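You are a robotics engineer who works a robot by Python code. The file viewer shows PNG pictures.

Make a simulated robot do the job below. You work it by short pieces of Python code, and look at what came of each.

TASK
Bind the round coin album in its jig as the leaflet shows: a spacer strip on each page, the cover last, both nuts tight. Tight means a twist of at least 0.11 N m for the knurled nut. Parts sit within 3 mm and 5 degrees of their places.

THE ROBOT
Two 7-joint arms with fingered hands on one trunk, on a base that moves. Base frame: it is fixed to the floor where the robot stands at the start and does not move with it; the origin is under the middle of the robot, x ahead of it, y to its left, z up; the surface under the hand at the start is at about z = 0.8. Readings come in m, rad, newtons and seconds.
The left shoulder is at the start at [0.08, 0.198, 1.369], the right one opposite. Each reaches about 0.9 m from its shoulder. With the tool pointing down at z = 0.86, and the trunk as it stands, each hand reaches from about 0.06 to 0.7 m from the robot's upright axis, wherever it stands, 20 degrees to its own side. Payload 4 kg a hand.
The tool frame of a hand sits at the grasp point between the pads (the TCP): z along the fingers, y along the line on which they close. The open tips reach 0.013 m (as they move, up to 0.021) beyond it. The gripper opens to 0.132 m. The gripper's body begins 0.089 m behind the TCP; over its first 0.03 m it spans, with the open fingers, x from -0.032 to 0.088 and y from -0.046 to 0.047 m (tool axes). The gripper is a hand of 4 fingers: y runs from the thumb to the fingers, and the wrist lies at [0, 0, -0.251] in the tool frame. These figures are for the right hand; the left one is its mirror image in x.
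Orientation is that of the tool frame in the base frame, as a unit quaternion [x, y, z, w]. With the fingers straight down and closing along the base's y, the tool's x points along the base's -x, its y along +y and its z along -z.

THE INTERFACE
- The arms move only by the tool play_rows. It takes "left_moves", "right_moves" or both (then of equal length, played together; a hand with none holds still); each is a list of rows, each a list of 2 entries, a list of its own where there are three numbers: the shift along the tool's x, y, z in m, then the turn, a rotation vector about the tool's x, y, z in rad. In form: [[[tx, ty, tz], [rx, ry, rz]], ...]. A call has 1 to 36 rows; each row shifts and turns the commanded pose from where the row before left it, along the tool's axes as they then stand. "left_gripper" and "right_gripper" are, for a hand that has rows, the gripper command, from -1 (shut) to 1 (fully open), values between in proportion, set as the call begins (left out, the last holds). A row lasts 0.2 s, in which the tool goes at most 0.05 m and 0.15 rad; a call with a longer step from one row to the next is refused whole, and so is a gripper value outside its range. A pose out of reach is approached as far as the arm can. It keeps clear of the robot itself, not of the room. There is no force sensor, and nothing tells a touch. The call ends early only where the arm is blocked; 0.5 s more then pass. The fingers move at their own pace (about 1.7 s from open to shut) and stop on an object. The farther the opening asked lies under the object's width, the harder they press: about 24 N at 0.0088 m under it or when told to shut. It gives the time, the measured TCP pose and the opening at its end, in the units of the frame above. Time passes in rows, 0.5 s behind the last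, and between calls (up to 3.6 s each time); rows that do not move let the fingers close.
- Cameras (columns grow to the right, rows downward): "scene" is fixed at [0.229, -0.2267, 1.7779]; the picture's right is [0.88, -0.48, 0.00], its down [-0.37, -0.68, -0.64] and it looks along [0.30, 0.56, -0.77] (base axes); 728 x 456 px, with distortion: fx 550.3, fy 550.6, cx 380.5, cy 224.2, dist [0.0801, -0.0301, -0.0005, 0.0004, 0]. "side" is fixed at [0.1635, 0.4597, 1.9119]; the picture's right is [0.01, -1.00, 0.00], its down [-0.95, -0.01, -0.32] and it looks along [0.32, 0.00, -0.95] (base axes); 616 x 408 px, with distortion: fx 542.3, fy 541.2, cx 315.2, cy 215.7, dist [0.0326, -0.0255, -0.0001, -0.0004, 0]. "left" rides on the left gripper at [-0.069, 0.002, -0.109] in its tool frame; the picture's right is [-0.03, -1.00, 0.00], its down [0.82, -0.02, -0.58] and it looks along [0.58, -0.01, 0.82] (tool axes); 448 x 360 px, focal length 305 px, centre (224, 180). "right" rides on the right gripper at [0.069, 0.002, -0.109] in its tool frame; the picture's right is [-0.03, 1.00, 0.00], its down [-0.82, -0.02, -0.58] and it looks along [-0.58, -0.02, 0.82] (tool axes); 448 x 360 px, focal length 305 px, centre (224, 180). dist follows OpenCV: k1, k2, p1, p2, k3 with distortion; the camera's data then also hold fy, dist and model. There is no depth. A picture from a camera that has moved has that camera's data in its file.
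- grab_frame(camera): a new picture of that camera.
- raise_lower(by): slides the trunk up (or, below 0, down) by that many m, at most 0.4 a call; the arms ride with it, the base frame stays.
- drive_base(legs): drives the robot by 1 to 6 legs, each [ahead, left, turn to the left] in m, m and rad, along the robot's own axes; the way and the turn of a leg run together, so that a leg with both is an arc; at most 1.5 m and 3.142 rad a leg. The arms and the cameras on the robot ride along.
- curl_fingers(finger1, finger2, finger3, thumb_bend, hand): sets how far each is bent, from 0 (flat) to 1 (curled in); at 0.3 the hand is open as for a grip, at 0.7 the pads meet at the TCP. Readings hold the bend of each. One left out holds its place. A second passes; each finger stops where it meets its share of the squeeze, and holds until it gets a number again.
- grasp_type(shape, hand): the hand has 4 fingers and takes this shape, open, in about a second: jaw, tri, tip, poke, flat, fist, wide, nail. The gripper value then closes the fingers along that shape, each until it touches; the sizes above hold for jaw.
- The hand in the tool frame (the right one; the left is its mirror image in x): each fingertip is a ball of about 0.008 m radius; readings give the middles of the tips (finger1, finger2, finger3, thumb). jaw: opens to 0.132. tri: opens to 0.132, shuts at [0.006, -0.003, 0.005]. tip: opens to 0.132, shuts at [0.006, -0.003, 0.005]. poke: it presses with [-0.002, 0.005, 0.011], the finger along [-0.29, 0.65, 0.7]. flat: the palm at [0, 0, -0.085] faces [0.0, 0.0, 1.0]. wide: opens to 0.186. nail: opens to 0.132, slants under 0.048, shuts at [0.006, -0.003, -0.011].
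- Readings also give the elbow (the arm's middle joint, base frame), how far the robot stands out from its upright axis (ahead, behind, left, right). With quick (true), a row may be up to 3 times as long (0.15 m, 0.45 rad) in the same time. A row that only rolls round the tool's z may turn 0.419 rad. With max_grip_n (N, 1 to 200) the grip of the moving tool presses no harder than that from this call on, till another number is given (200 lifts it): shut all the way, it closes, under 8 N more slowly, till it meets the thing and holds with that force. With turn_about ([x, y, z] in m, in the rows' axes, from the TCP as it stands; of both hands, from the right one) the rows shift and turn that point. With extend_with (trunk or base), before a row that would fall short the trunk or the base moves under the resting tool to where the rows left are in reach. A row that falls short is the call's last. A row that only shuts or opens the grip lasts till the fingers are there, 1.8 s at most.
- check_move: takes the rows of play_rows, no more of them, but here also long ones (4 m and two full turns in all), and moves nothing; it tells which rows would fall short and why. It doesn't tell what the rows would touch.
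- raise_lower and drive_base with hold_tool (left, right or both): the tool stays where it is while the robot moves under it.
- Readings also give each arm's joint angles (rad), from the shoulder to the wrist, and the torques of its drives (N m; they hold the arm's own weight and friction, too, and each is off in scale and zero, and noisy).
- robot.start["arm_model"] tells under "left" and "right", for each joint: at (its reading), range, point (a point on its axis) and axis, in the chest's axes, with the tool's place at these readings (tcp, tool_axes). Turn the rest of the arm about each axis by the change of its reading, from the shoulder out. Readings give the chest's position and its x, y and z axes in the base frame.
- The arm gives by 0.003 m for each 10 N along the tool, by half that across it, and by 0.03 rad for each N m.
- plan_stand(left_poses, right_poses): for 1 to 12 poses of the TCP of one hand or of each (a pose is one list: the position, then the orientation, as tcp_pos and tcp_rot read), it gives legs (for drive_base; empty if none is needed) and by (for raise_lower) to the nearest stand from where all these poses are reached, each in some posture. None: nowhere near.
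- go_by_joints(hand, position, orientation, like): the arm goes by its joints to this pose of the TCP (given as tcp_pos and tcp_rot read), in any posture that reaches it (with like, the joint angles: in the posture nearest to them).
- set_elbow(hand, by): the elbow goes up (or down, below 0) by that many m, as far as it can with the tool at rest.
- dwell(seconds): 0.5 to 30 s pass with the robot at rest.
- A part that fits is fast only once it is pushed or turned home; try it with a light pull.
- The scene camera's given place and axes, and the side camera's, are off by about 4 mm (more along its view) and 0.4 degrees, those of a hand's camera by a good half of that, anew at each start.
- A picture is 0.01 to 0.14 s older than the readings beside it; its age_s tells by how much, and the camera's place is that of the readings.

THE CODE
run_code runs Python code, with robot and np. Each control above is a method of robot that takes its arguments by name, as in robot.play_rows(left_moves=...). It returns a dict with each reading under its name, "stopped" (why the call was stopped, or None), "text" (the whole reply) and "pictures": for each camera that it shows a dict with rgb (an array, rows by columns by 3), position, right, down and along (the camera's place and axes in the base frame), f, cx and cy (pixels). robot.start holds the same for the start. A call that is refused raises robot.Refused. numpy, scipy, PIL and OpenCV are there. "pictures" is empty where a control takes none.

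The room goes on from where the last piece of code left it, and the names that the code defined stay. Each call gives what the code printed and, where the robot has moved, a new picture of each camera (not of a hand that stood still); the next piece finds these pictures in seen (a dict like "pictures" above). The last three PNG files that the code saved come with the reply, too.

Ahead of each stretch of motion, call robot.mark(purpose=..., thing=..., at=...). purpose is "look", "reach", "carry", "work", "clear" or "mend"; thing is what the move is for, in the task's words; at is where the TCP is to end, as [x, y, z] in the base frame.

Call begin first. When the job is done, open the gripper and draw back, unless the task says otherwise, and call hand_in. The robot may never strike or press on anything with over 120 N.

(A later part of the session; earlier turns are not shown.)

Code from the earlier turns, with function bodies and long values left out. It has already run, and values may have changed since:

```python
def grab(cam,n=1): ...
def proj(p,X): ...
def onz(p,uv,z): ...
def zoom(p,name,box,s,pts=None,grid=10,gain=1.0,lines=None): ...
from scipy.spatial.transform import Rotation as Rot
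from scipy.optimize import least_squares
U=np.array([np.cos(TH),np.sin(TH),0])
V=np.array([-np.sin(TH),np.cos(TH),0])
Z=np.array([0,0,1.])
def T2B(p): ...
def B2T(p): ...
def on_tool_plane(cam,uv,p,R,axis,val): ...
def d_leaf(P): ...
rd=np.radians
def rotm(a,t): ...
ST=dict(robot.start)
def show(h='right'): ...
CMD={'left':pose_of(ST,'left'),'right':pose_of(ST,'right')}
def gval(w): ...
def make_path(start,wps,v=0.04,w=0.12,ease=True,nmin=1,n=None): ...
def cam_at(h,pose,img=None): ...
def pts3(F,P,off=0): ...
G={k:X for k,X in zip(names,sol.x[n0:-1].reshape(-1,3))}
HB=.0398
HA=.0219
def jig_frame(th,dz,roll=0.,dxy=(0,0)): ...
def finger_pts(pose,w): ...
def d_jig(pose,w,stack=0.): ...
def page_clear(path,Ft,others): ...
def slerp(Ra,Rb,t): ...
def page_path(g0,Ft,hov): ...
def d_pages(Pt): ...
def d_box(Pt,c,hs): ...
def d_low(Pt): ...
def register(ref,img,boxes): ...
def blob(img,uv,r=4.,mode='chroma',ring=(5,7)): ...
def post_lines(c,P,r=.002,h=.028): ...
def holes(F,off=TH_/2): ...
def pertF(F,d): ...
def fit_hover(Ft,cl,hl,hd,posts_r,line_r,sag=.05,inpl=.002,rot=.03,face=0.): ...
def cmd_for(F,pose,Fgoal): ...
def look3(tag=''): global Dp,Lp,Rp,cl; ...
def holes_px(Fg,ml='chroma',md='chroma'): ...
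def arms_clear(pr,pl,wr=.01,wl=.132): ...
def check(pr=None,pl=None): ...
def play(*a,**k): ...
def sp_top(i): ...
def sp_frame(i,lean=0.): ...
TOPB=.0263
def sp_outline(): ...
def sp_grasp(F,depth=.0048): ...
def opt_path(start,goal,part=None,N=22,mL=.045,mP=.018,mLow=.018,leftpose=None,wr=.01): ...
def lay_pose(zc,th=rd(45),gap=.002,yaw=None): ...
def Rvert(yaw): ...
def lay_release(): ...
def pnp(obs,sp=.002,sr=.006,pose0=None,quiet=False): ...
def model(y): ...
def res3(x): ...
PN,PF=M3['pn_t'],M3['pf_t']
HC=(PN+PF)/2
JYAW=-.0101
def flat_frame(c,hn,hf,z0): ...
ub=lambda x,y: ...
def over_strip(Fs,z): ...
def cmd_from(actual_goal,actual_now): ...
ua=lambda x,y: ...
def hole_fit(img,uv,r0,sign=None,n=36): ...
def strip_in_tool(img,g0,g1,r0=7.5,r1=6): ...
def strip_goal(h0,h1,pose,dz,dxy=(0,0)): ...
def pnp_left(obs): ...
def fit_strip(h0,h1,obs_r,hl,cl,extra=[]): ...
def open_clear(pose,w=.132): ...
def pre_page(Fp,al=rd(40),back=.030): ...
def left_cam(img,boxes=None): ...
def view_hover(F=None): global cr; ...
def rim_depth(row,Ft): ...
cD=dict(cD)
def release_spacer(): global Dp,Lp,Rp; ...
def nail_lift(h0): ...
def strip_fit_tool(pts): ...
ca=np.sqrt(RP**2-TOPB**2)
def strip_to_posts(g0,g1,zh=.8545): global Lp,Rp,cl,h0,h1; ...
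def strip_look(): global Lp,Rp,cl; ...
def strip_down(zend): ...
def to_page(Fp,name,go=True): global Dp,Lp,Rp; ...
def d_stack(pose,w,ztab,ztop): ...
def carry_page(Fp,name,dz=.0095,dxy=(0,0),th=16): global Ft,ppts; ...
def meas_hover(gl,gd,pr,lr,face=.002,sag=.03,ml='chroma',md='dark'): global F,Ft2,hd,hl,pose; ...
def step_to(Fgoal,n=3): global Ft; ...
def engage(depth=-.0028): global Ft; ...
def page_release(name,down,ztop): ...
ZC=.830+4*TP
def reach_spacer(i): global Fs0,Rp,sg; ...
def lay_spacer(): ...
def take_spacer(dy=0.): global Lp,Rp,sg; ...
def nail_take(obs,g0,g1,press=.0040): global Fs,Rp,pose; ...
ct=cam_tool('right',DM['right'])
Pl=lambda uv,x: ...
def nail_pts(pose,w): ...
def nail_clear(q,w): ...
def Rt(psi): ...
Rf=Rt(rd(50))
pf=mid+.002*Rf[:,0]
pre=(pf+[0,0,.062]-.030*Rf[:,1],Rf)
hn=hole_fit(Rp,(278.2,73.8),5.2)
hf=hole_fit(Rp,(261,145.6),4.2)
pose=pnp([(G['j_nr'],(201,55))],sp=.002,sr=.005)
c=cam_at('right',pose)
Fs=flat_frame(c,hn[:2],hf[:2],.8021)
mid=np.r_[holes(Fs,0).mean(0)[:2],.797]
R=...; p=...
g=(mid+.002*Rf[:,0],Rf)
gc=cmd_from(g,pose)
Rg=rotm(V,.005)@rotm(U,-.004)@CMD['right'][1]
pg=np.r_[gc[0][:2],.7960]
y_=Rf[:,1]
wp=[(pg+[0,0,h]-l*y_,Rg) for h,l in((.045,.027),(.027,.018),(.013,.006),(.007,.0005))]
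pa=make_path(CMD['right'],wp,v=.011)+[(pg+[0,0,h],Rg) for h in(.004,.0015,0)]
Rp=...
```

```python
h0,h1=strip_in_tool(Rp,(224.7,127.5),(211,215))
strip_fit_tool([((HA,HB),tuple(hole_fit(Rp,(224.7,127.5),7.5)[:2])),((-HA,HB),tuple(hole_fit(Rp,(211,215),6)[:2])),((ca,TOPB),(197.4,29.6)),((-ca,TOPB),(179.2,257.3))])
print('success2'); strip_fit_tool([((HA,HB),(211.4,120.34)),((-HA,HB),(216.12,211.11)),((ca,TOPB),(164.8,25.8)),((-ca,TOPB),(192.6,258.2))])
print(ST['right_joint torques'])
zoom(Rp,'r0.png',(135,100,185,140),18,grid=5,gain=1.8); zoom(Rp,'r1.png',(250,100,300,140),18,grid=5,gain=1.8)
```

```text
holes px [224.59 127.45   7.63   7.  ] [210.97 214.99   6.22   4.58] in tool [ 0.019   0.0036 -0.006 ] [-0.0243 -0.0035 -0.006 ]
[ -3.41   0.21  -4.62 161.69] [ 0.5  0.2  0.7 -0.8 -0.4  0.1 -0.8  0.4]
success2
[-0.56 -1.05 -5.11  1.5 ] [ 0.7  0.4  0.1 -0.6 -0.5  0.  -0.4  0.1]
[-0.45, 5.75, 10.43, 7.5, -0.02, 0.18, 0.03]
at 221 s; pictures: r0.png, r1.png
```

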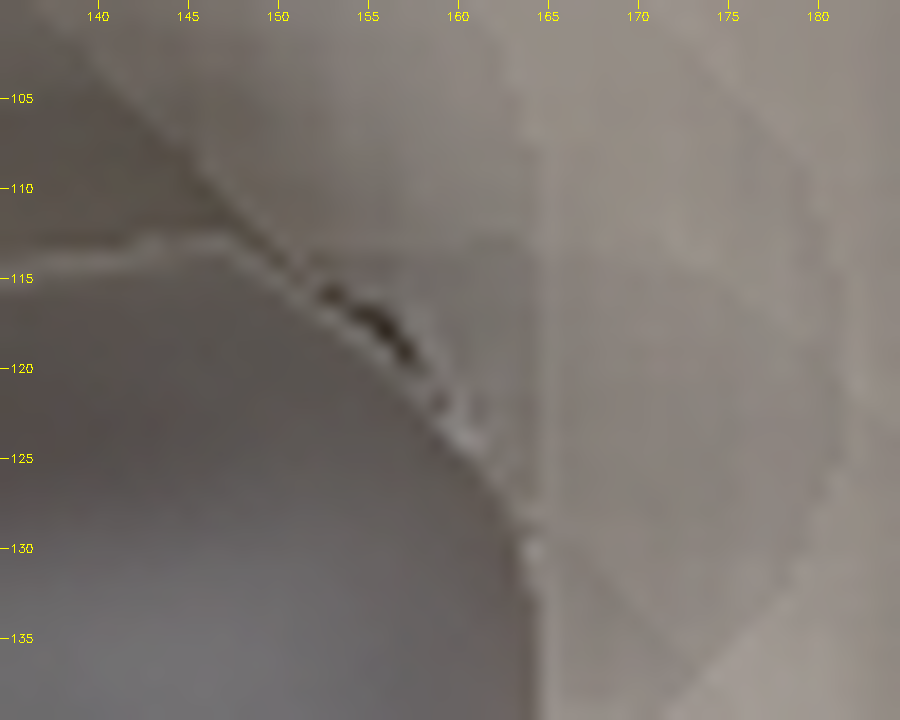

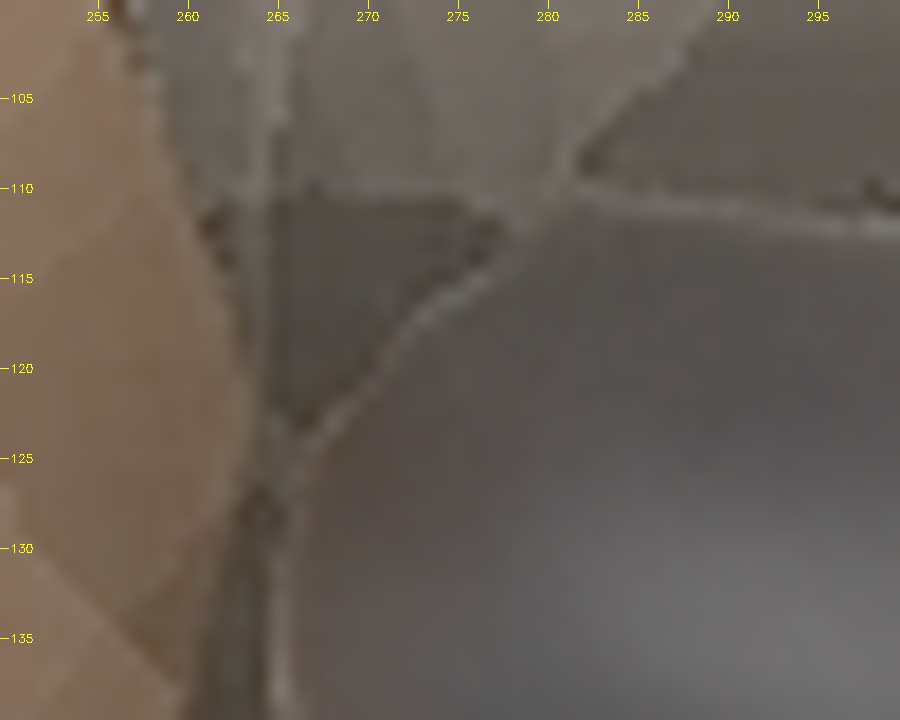

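```python
def strip_z(g0,g1,k0,k1):
    M=np.array([(HA,HB),(-HA,HB),(ca,TOPB),(-ca,TOPB)]); uv=np.array([hole_fit(Rp,g0,7.5)[:2],hole_fit(Rp,g1,6)[:2],k0,k1]); strip_fit_tool(list(zip(M,uv)))
p,R=CMD['right']; p=p-[0,0,.0022]
play(right=[(p+[0,0,.001],R),(p,R)]); print(ST['right_fingertips'],ST['right_joint torques'])
Rp=grab('right',6); h0,h1=strip_in_tool(Rp,(224.7,127.8),(211,215.5))
play(right=[(p,R)]*6,rg=gval(.017),max_grip_n=5); print(ST['right_fingertips'])
Rp=grab('right',3); Rp=grab('right',6); zoom(Rp,'r0.png',(110,0,350,270),3.5,grid=20,gain=1.3)
```

```text
right n 2 err mm [2.6 0.2 3. ] mrad [ 1. -4.  0.] w 0.036 q [-0.127, -0.627, 1.328, 0.757, 0.543, -1.758, 1.712] t 221.2
[[0.0181, 0.0261, -0.0109], [-0.0181, 0.0259, -0.0112], [-0.0188, -0.026, -0.0114], [0.0173, -0.0259, -0.0122]] [-0.67, 5.83, 9.29, 6.37, 0.07, 0.38, 0.1]
holes px [225.02 127.78   7.65   6.99] [211.22 215.43   6.15   4.69] in tool [ 0.019   0.0037 -0.0064] [-0.0242 -0.0034 -0.0064]
right n 6 err mm [ 2.3 -0.6  2. ] mrad [ 2. -6. -3.] w 0.0232 q [-0.127, -0.625, 1.326, 0.757, 0.541, -1.754, 1.712] t 222.8
[[0.0179, 0.0178, -0.0118], [-0.0175, 0.018, -0.0118], [-0.0185, -0.0189, -0.0113], [0.0184, -0.0187, -0.0124]]
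at 223 s; pictures: scene, right, side, r0.png
```

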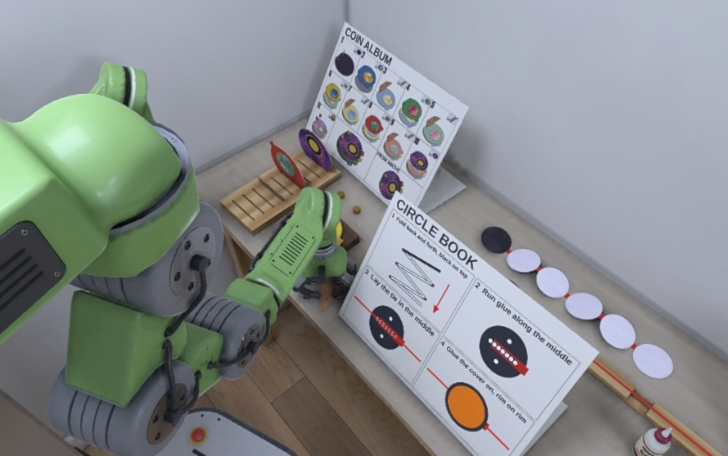

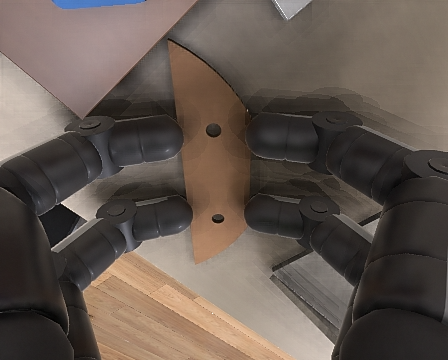

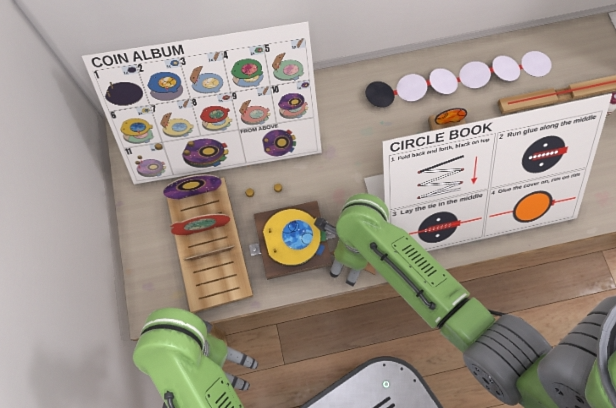

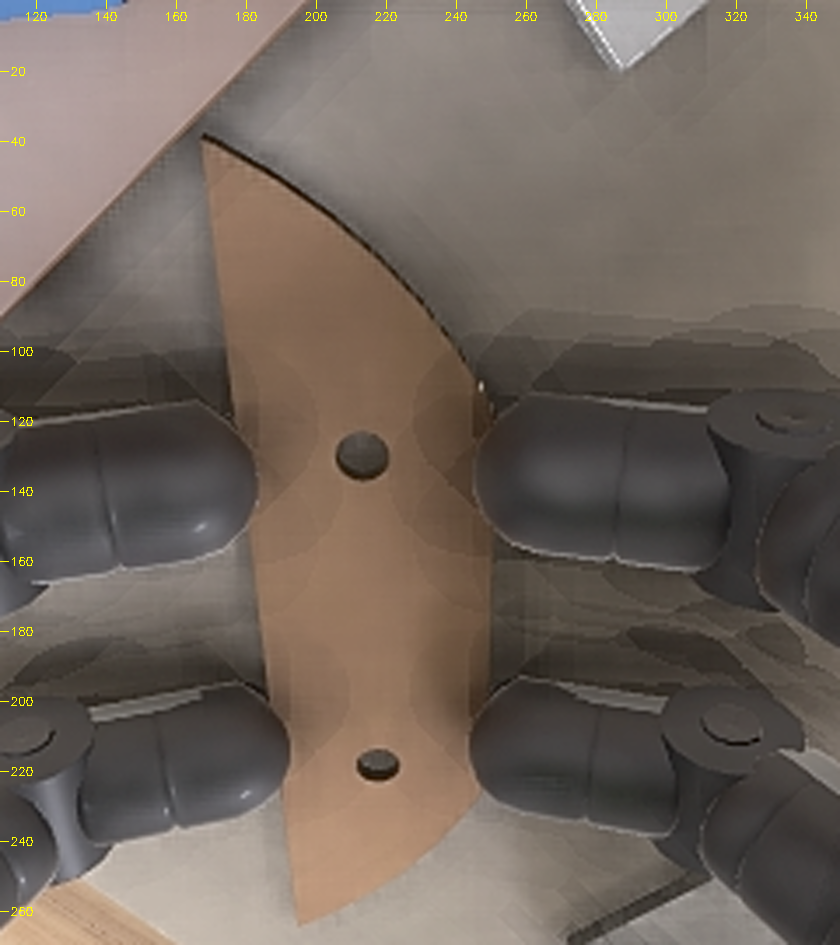

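```python
h0,h1=strip_in_tool(Rp,(213,129.7),(217.5,218))
pose=pnp([(G['j_nr'],(84.5,118))],pose0=(CMD['right'][0]+[0,0,.0025],CMD['right'][1]))
off=(pose[0]-CMD['right'][0])*[1,1,0]
O_=sp_outline(); spt=np.c_[O_[:,0]+(h0[0]+h1[0])/2,O_[:,1]-HB+h0[1],np.full(len(O_),-.004)]
def strip_clear(q):
    P=q[0]+spt@q[1].T; Pt=B2T(P)
    return float(min(d_box(Pt,[.5866,.3808,.8121],[.0698,.0698,.0121]).min(),d_leaf(P).min()))
p,R=CMD['right']
for du,dv in((0,0),(-.004,0),(-.008,0),(-.008,.001)):
    print(du,dv,[(np.round(nail_clear((p+off+T2B([du*k,dv*k,h]),R),.022),4).tolist(),round(strip_clear((p+off+T2B([du*k,dv*k,h]),R)),4)) for h,k in((.004,0),(.012,.4),(.022,.8),(.032,1),(.042,1))])
Lp=grab('left',16); Dp=grab('side',16); cl=left_cam(Lp)
zoom(Lp,'l.png',(190,272,235,320),18,grid=5,gain=1.2,lines=post_lines(cl,PN,h=.017)+post_lines(cl,PF,h=.017))
zoom(Dp,'d.png',(258,218,288,260),20,grid=5,lines=post_lines(cD,PN,h=.017)+post_lines(cD,PF,h=.017))
```

```text
holes px [213.08 129.93   7.63   7.  ] [217.53 218.18   6.19   4.58] in tool [ 0.0186 -0.0007 -0.0072] [-0.0252 -0.0006 -0.0072]
pnp mm [ 2.7 -0.8 -1.8] mrad [-1.  1. -1.] res px [ 0.1 -0.1]
0 0 [([0.0129, 0.0023], 0.0001), ([0.0113, 0.0031], 0.0001), ([0.0083, 0.0091], 0.0001), ([0.0046, 0.0159], 0.0053), ([0.0017, 0.0232], 0.0153)]
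-0.004 0 [([0.0129, 0.0023], 0.0001), ([0.0107, 0.0043], 0.0001), ([0.0062, 0.0109], 0.0001), ([0.0025, 0.0166], 0.0053), ([0.0004, 0.0234], 0.0153)]
-0.008 0 [([0.0129, 0.0023], 0.0001), ([0.0101, 0.0057], 0.0001), ([0.0043, 0.0124], 0.0001), ([0.0009, 0.0177], 0.0053), ([-0.0001, 0.0239], 0.0153)]
-0.008 0.001 [([0.0129, 0.0023], 0.0001), ([0.0103, 0.0055], 0.0), ([0.0049, 0.0118], 0.0), ([0.0018, 0.0169], 0.0053), ([0.0009, 0.0232], 0.0153)]
left reg [[1.08, -0.61, 0.33], [0.2, -0.1, 0.31], [2.83, -2.18, 1.14], [0.6, -0.05, 1.11]]
at 223 s; pictures: l.png, d.png
```

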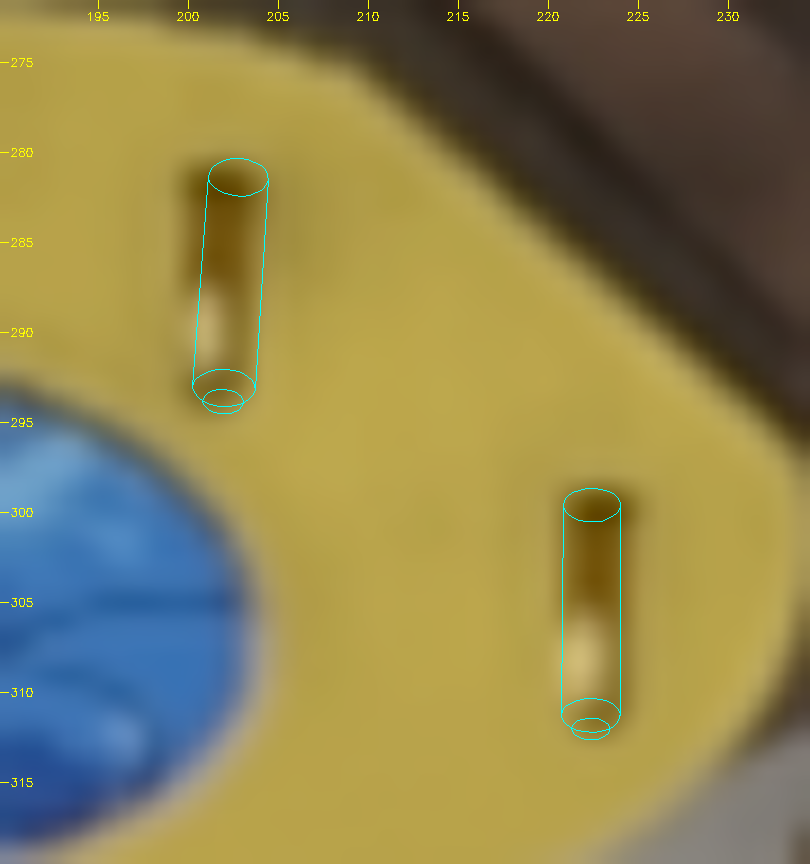

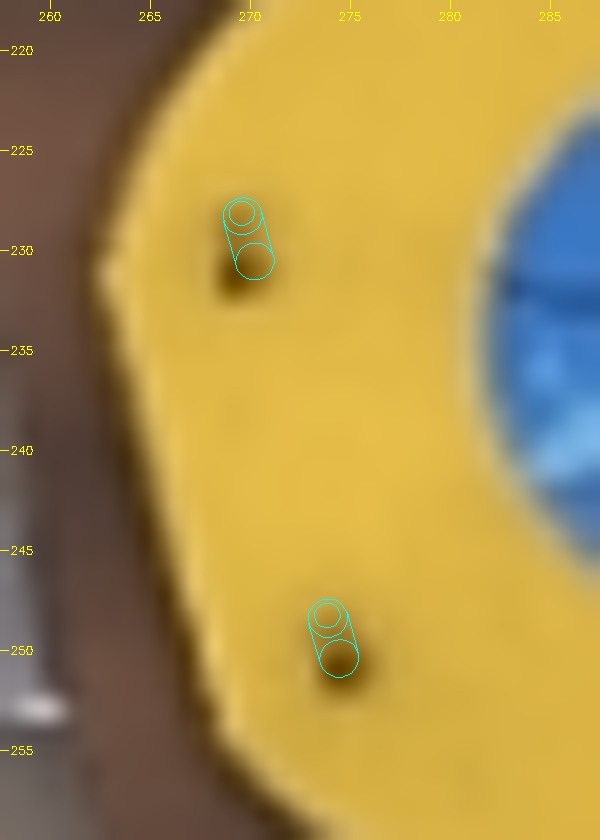

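```python
Pz_=lambda uv,z:on_tool_plane(ct,uv,np.zeros(3),np.eye(3),2,z)
e0,e1=Pz_((110,90),-.0272),Pz_((195,0),-.0272); k=Pz_((167.3,38.5),-.005); d=(e1-e0)[:2]/np.linalg.norm((e1-e0)[:2]); print('gap to jig',np.cross(d,(k-e0)[:2]))
p,R=CMD['right']
Rend=rotm(Z,rd(1.0))@Rvert(0); Rend=rotm(V,-.004)@rotm(U,.003)@Rend
via=(T2B([.583,.378,.8625]),Rend)
up=[(p+T2B([du,dv,h]),R) for du,dv,h in((0,0,.004),(-.0005,-.0008,.009),(-.001,-.001,.016),(-.001,-.001,.023),(-.001,-.001,.030),(-.001,.002,.037),(-.001,.009,.045),(-.001,.017,.054))]
pa=up+make_path(up[-1],[(T2B([.53,.31,.862]),slerp(R,Rend,.12)),(T2B([.565,.355,.864]),slerp(R,Rend,.65)),via],v=.02,w=.14)
print(len(pa),[(np.round(nail_clear((q[0]+off,q[1]),.022),3).tolist(),round(strip_clear((q[0]+off,q[1])),3)) for q in pa]); m=arms_clear(pa,[CMD['left']])
if check(pa):
    robot.mark(purpose='carry',thing='spacer strip',at=(HC*[1,1,0]+[0,0,ZC-.003]).tolist())
    play(right=pa); show()
    Rp=grab('right',8); Lp=grab('left',12); cl=left_cam(Lp); c=cam_at('right',CMD['right'])
    zoom(Rp,'r.png',(0,0,448,290),2.5,grid=20,gain=1.2,pts=proj(c,[PN,PF,G['j_nr'],G['j_fr'],G['j_fl'],G['screw']]))
    print(np.round(proj(c,[PN,PF,G['j_nr'],G['j_fr'],G['j_fl'],G['screw']]),1))
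```

```text
gap to jig 0.0019158686426350288
26 [([0.013, 0.002], 0.0), ([0.011, 0.003], 0.001), ([0.009, 0.006], 0.001), ([0.007, 0.011], 0.001), ([0.004, 0.015], 0.003), ([0.004, 0.018], 0.01), ([0.009, 0.02], 0.018), ([0.017, 0.027], 0.027), ([0.027, 0.027], 0.032), ([0.048, 0.025], 0.04), ([0.065, 0.027], 0.042), ([0.078, 0.027], 0.042), ([0.088, 0.027], 0.043), ([0.098, 0.028], 0.043), ([0.102, 0.028], 0.043), ([0.1, 0.028], 0.043), ([0.096, 0.028], 0.043), ([0.092, 0.028], 0.044), ([0.09, 0.028], 0.044), ([0.09, 0.028], 0.044), ([0.091, 0.028], 0.043), ([0.094, 0.028], 0.043), ([0.1, 0.028], 0.043), ([0.106, 0.027], 0.043), ([0.11, 0.027], 0.042), ([0.11, 0.027], 0.042)]
right rows 26 ik err 0.0002 leaflet clr 0.018 q end [-0.29 -0.08  1.01  0.73  0.68 -2.04 -0.27] qmin [-0.29 -0.68  1.01  0.7   0.54 -2.04 -0.27] qmax [-0.13 -0.08  1.47  0.78  0.68 -1.77  1.84]
arm to arm 0.159 left q [-0.03 -0.89  1.53  1.28  2.18  2.47 -0.29]
every row is in reach
right n 26 err mm [ 1.8 -0.4  0.6] mrad [ 1. -0.  1.] w 0.0171 q [-0.29, -0.103, 1.063, 0.709, 0.684, -2.044, -0.271] t 228.5
right t 228.5 tcp [0.5848 0.3776 0.8631] z [ 0.004  0.004 -1.   ] x [-1.    -0.019 -0.004] w 0.0171 q [-0.29, -0.103, 1.063, 0.709, 0.684, -2.044, -0.271]
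left reg [[0.15, -0.21, 0.21], [-0.13, 0.05, 0.31], [-0.12, -0.14, 0.25], [5.58, -1.54, 1.15]]
[[323.  113.1]
 [306.  196.4]
 [ 51.9 -27.8]
 [118.5 224.4]
 [326.8 225.3]
 [364.3 115.1]]
at 228 s; pictures: scene, right, side, r.png
```

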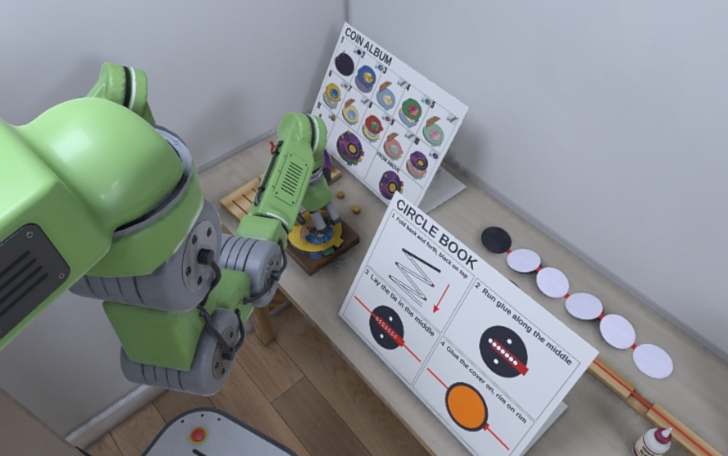

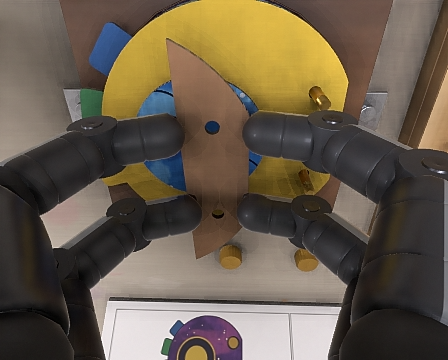

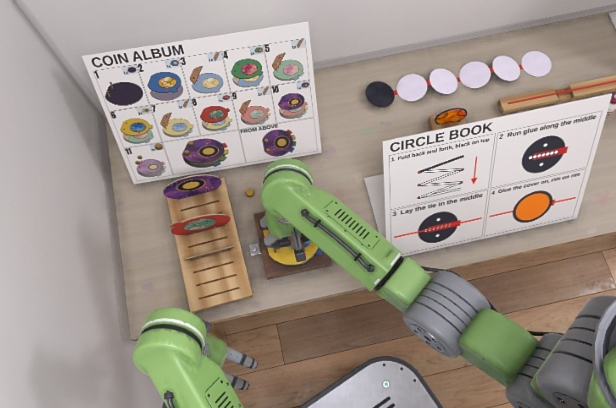

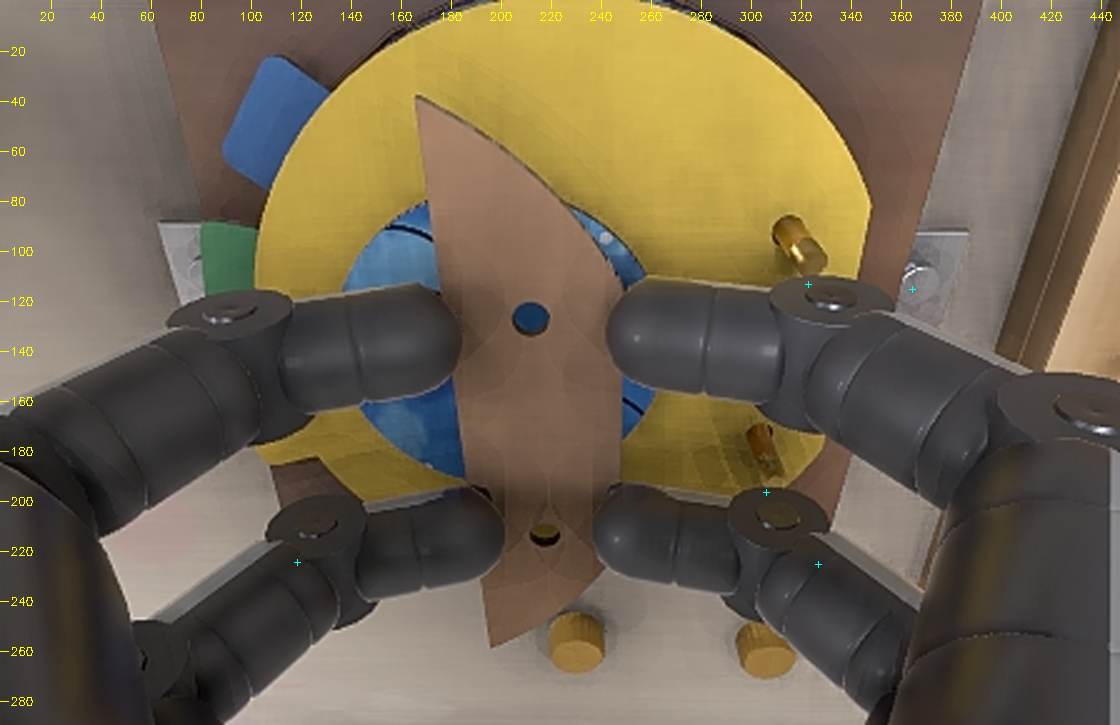

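```python
zoom(Rp,'r.png',(150,20,270,270),5,grid=10,gain=1.5); zoom(Rp,'r1.png',(290,75,345,205),8,grid=5,gain=1.5); zoom(Lp,'l.png',(140,280,240,360),10,grid=5,gain=1.5)
print(ST['right_fingertips'])
```

```text
[[0.0185, 0.0174, -0.0097], [-0.0181, 0.0152, -0.0112], [-0.0185, -0.0149, -0.011], [0.0183, -0.0196, -0.0107]]
at 228 s; pictures: r.png, r1.png, l.png
```

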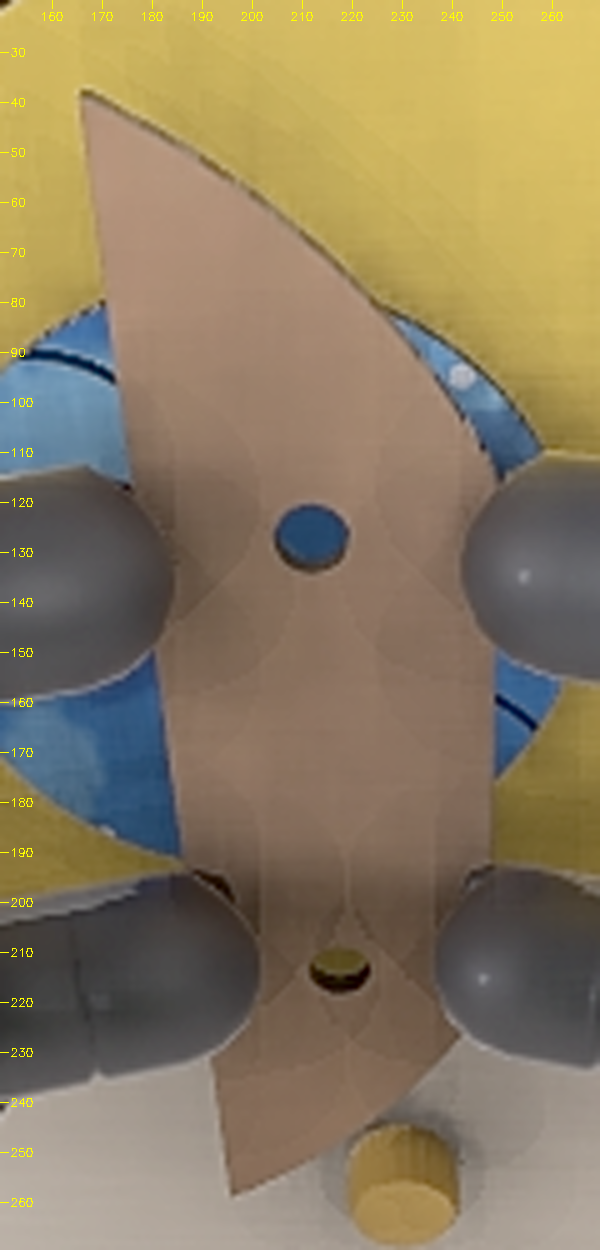

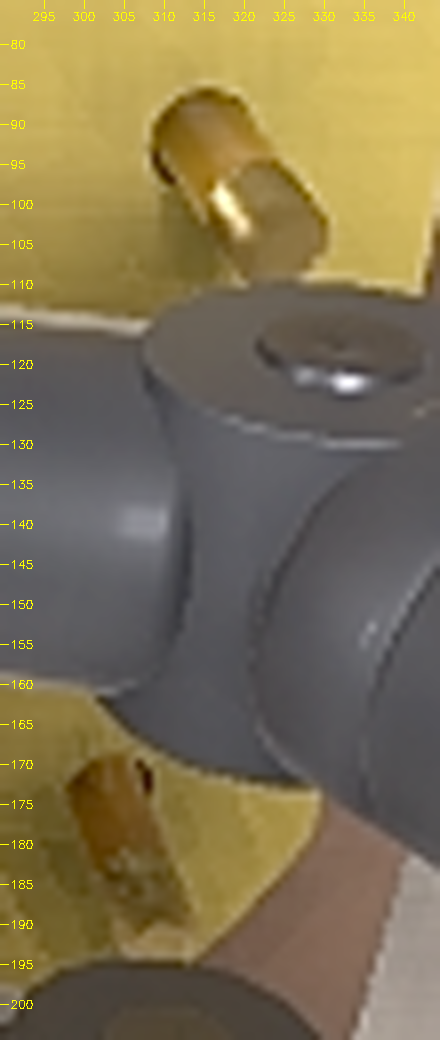

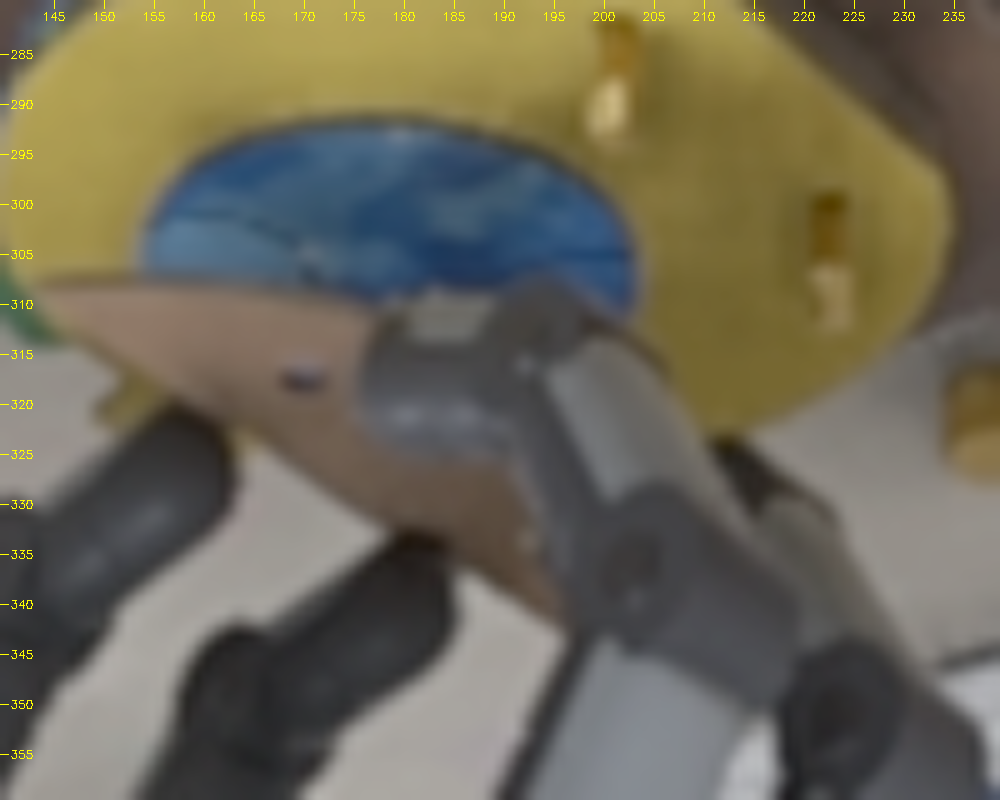

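```python
def strip6(obs,edges=[]):
    M=np.array([o[0] for o in obs]); uv=np.array([o[1] for o in obs])
    def P_(x,M): return x[:3]+np.c_[M[:,0],M[:,1]-HB,0*M[:,0]]@Rot.from_rotvec(x[3:]).as_matrix().T
    s=least_squares(lambda x:np.r_[(proj(ct,P_(x,M))-uv).ravel()/.4,x[3]/.02],[0,0,-.004,0,0,0],x_scale=.001)
    print(np.round(s.x[:3]*1e3,2),np.round(np.degrees(s.x[3:]),1),np.round(s.fun*.4,1)); H=P_(s.x,np.array([(HA,HB),(-HA,HB)])); print(H); return H,s.x
print('level one:'); _=strip6([((HA,HB),(213.08,129.93)),((-HA,HB),(217.53,218.18)),((ca,TOPB),(167.3,38.2)),((-ca,TOPB),(195,263.7))])
print('held 1:'); _=strip6([((HA,HB),(210.1,119.8)),((-HA,HB),(215.8,209.9)),((ca,TOPB),(162.3,26.5)),((-ca,TOPB),(193.8,256.8))])
a0=hole_fit(Rp,(212,127.2),7.3); a1=hole_fit(Rp,(217.6,213.5),6); print(a0,a1)
H6,x6=strip6([((HA,HB),a0[:2]),((-HA,HB),a1[:2]),((ca,TOPB),(165.5,37.5)),((-ca,TOPB),(195.8,258.7))])
pose=pnp([(G['screw'],(366.8,111.3)),(T2B([.7149,.4472,.812]),(306,264.3))])
c=cam_at('right',pose)
print('posts at page',B2T(onz(c,(315,92),.8368)),B2T(onz(c,(303,174),.8368)),'tips',B2T(onz(c,(324.5,106),.8539)),B2T(onz(c,(308.6,192.5),.8539)))
print('left pred',proj(cl,[pose[0]+pose[1]@h for h in H6]))
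```

```text
level one:
[-4.2  -0.5  -5.58] [-1.9 -0.7 -0.3] [ 0.5 -0.   0.5 -0.6 -0.4  0.2 -0.6  0.3 -0.7]
[[ 0.0177 -0.0006 -0.0053]
 [-0.0261 -0.0004 -0.0058]]
held 1:
[-0.88 -1.42 -3.76] [-1.4 -0.5 -0.8] [ 0.3  0.   0.4 -0.5 -0.3  0.1 -0.5  0.3 -0.5]
[[ 0.021  -0.0017 -0.0036]
 [-0.0228 -0.0011 -0.0039]]
[211.8315 127.2198   7.4338   6.8271] [217.5451 213.586    6.0283   4.5013]
[-4.18 -0.84 -2.86] [-1.6  0.2 -0.8] [ 0.5 -0.1  0.3 -0.4 -0.3  0.2 -0.5  0.3 -0.6]
[[ 0.0177 -0.0012 -0.0029]
 [-0.0261 -0.0005 -0.0028]]
pnp mm [ 2.5 -0.6  0.4] mrad [-1. -6.  7.] res px [-0.4 -0.   0.6  0.2]
posts at page [0.5642 0.4215 0.8368] [0.6093 0.4229 0.8368] tips [0.5639 0.4212 0.8539] [0.6086 0.422  0.8539]
left pred [[170.1545 317.075 ]
 [193.3676 333.4062]]
at 228 s; pictures: none, as the robot has not moved
```

```python
def set_posts(mid_uv,yaw):
    global PN,PF,HC,JYAW
    JYAW=yaw; HC=T2B([*mid_uv,.8539]); d=T2B([np.cos(yaw),np.sin(yaw),0])*HA; PN,PF=HC-d,HC+d
set_posts((.5863,.4216),.016)
h0,h1=strip_in_tool(Rp,(212,127.2),(217.6,213.5))
gc=cmd_from(strip_goal(h0,h1,pose,.0035),pose); print(B2T(gc[0]))
gc=(np.r_[gc[0][:2],.8560],gc[1]); p,R=CMD['right']
pa=make_path(CMD['right'],[(np.r_[(p+.8*(gc[0]-p))[:2],p[2]],slerp(R,gc[1],.9)),(gc[0]+[0,0,.004],gc[1]),gc],v=.011,w=.1)
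if check(pa): play(right=pa); show()
def strip_look(y0=100,y1=195):
    global Rp,Lp,cl
    Rp=grab('right',8); Lp=grab('left',12); cl=left_cam(Lp)
    zoom(Rp,'r.png',(190,y0,235,y0+40),20,grid=5,gain=1.4); zoom(Rp,'r2.png',(195,y1,240,y1+30),20,grid=5,gain=1.6); zoom(Lp,'l.png',(185,272,240,325),16,grid=5,gain=1.6)
strip_look(107,198)
```

```text
holes px [211.83 127.23   7.43   6.84] [217.55 213.59   6.03   4.5 ] in tool [ 0.0178 -0.0013 -0.0032] [-0.026  -0.0007 -0.0032]
[0.5797 0.4232 0.8559]
every row is in reach
right n 6 err mm [ 2.2 -1.6  0.2] mrad [ 2. -3.  7.] w 0.0171 q [-0.37, 0.028, 0.983, 0.6, 0.635, -1.953, -0.222] t 230.1
right t 230.1 tcp [0.5819 0.4217 0.8562] z [ 0.007  0.005 -1.   ] x [-1.    -0.    -0.007] w 0.0171 q [-0.37, 0.028, 0.983, 0.6, 0.635, -1.953, -0.222]
left reg [[0.18, -0.28, 0.24], [-0.18, 0.02, 0.33], [-0.14, -0.2, 0.18], [-3.61, 4.45, 1.22]]
at 230 s; pictures: scene, right, side, r.png, r2.png, l.png
```

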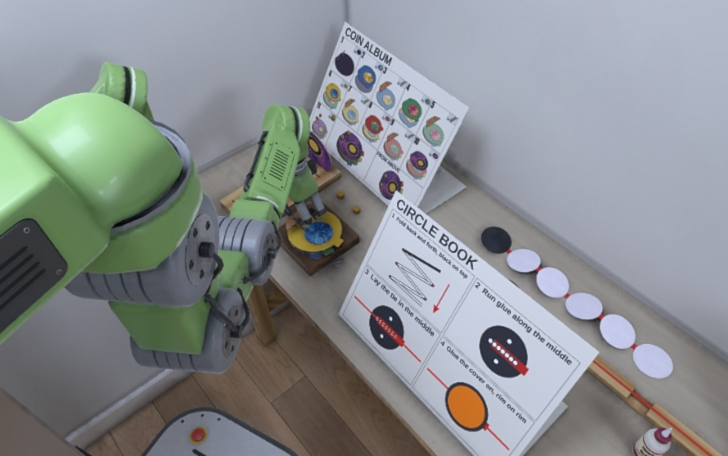

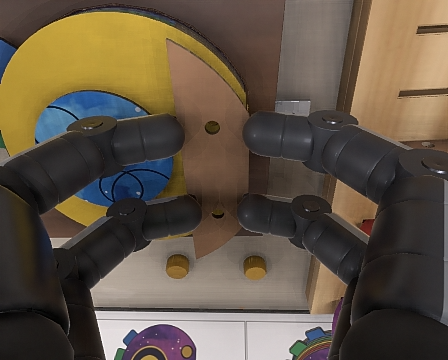

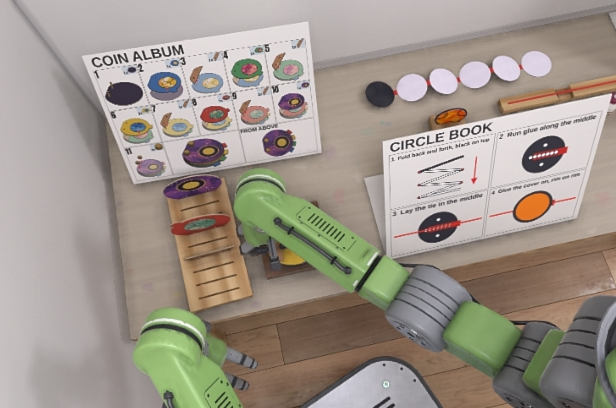

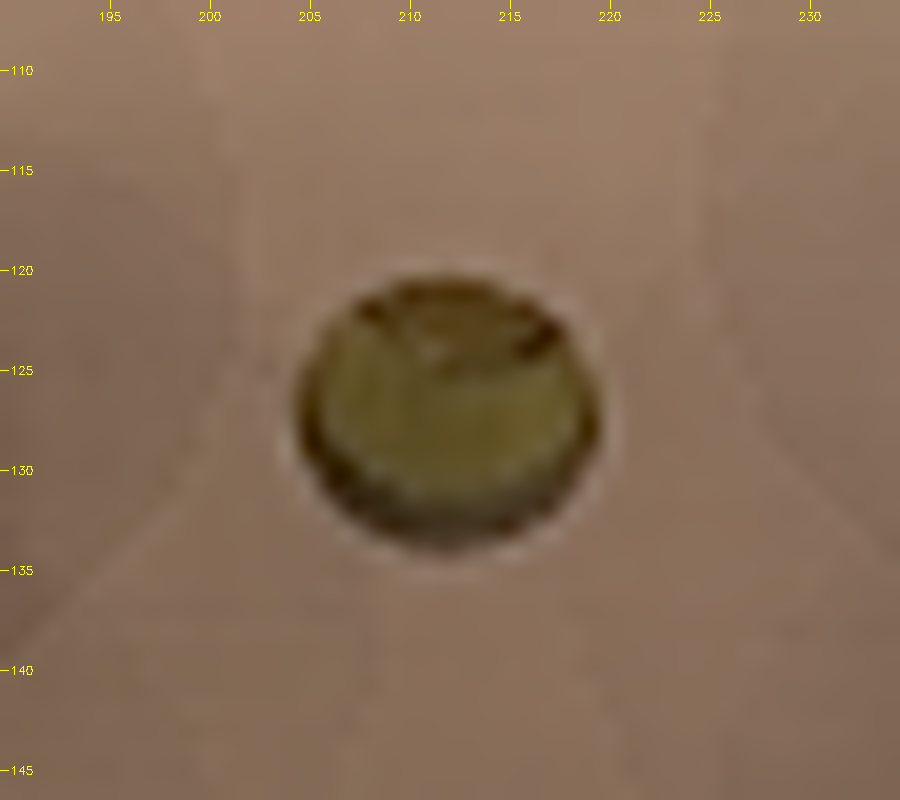

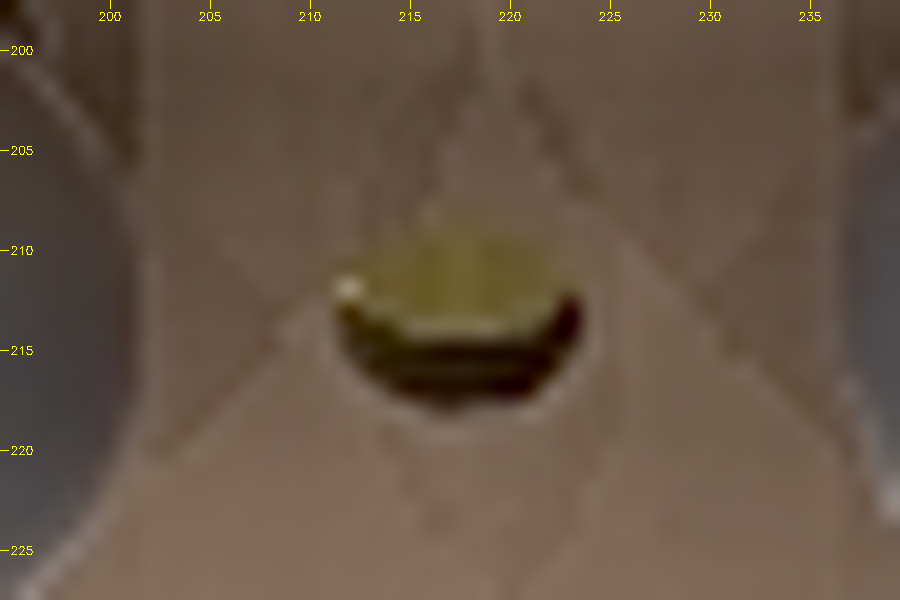

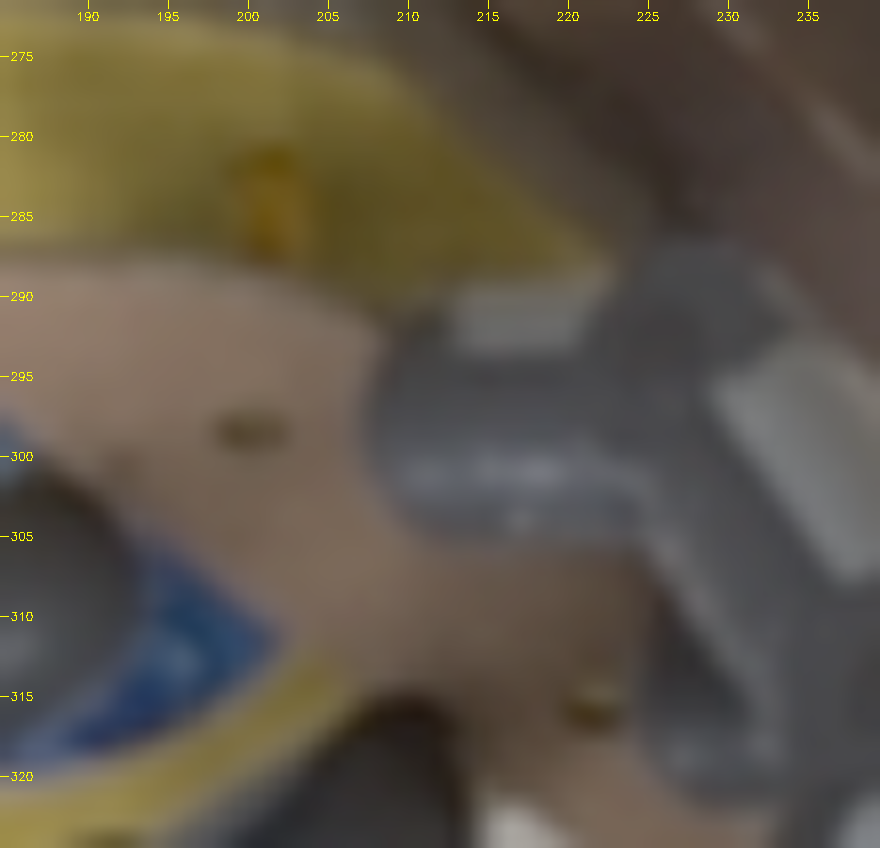

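```python
h0,h1=strip_in_tool(Rp,(212,127.2),(217.6,213.5)); h0,h1=H6[0],H6[1]
pose=fit_strip(h0,h1,[(PN,(212.8,121.3),.3)],[(200.1,298.2),(221.6,315.6)],cl)
g=strip_goal(h0,h1,pose,.0010); gc=cmd_from(g,pose); print(B2T(gc[0]-CMD['right'][0]),Rot.from_matrix(gc[1]@CMD['right'][1].T).as_rotvec())
play(right=make_path(CMD['right'],[gc],n=2)); strip_look(107,198)
```

```text
holes px [211.86 127.2    7.55   6.84] [217.59 213.83   5.98   4.16] in tool [ 0.018  -0.0013 -0.0036] [-0.0258 -0.0006 -0.0036]
d [ 2.5 -1.   0.2] [0. 3. 1.] res [ 0.1  0.2  0.5 -0.4  0.   0.8]
top of holes - tips mm [ 0.03 -0.03  5.21] [ 0.04 -0.34  5.11]
[-0.      0.0002 -0.0021] [ 0.     -0.      0.0072]
right n 2 err mm [ 2.3  1.3 -0.7] mrad [ 0. -2. -0.] w 0.0171 q [-0.372, 0.037, 0.974, 0.595, 0.632, -1.946, -0.223] t 230.9
left reg [[0.2, -0.25, 0.24], [-0.14, 0.06, 0.33], [-0.12, -0.17, 0.17], [-2.88, 1.79, 1.24]]
at 231 s; pictures: scene, side, r.png, r2.png, l.png
```

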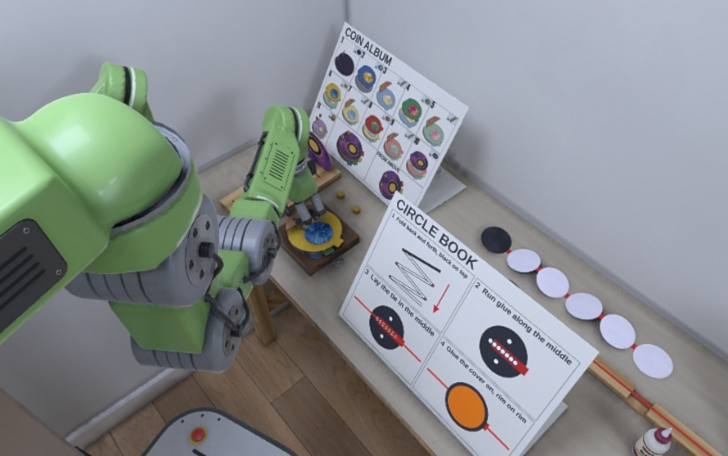

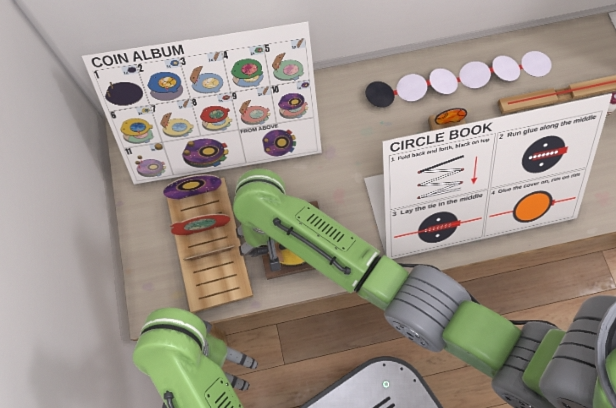

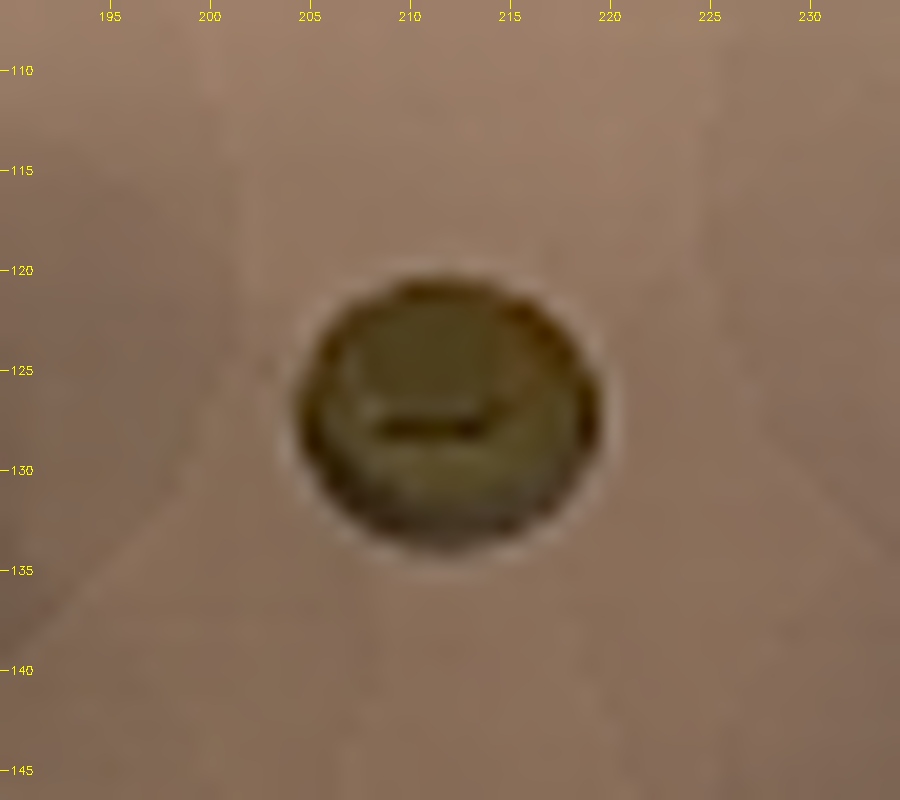

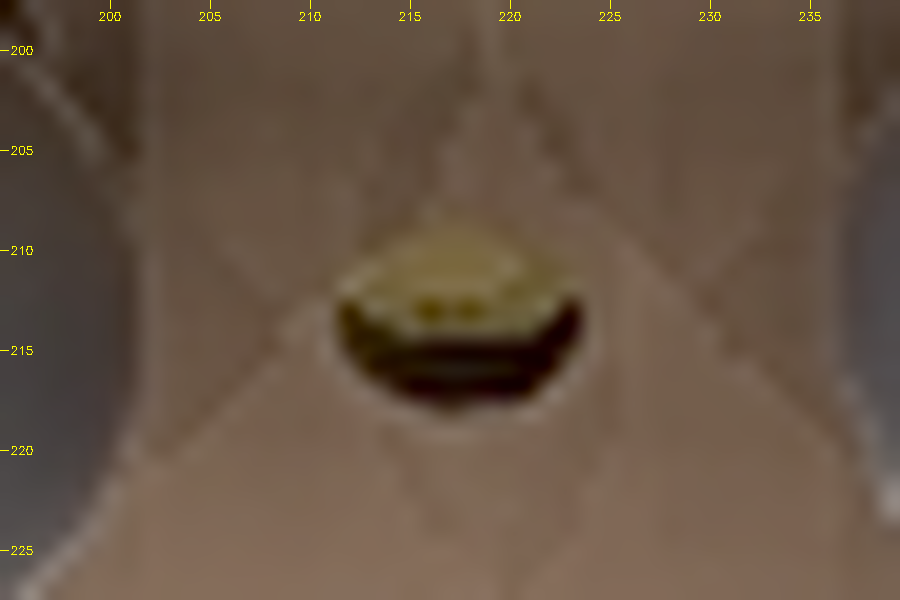

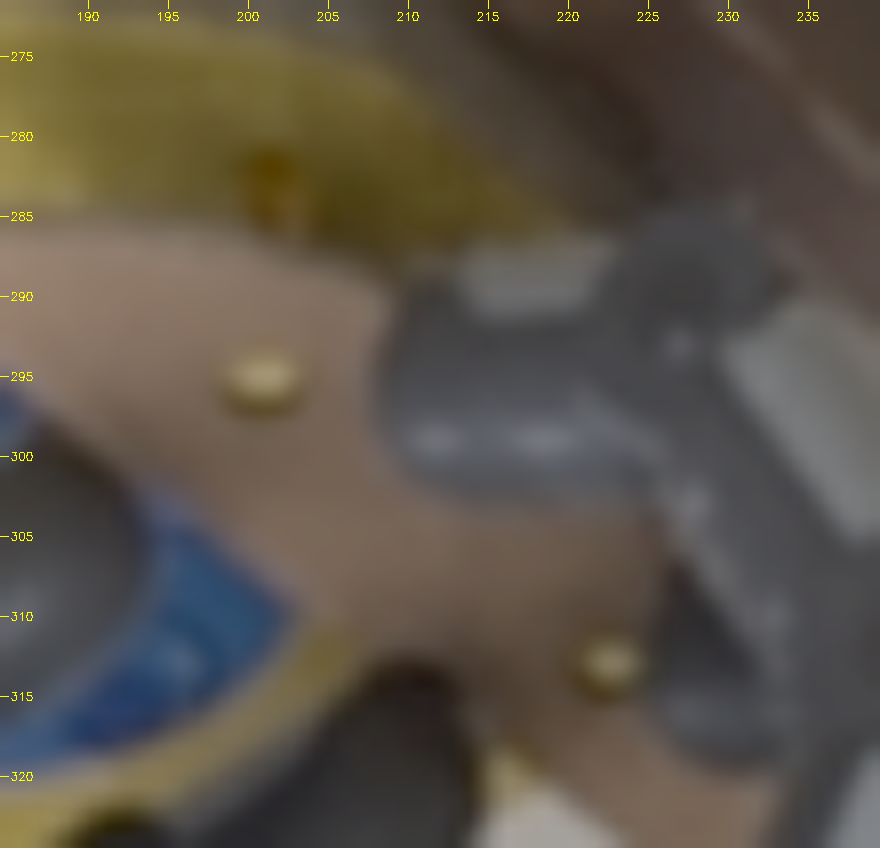

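```python
pose=fit_strip(h0,h1,[(PN,(211.0,123.9),.3),(PF,(217.0,210.2),.4)],[(200.9,295.6),(222.6,313.2)],cl)
e=pose[0]+pose[1]@(h0+h1)/2-HC
p,R=CMD['right']; p1=p-e*[.7,.7,0]
play(right=[(p1-[0,0,.0012],R),(p1-[0,0,.003],R),(p1-[0,0,.005],R)]); print(CMD['right'][0][2])
Rp=grab('right',6); zoom(Rp,'r.png',(160,90,270,230),7,grid=10,gain=1.4)
```

```text
d [ 2.9 -0.5 -1.1] [-0.  4. -1.] res [ 0.2  0.3 -0.3 -0.5  0.6 -0.3 -0.5  0.3]
top of holes - tips mm [0.45 0.54 1.86] [0.46 0.46 1.72]
right n 3 err mm [ 1.7  0.2 -0.6] mrad [-2. -2. -0.] w 0.0171 q [-0.372, 0.038, 0.958, 0.593, 0.623, -1.929, -0.232] t 231.9
0.8489410619306513
at 232 s; pictures: scene, right, side, r.png
```

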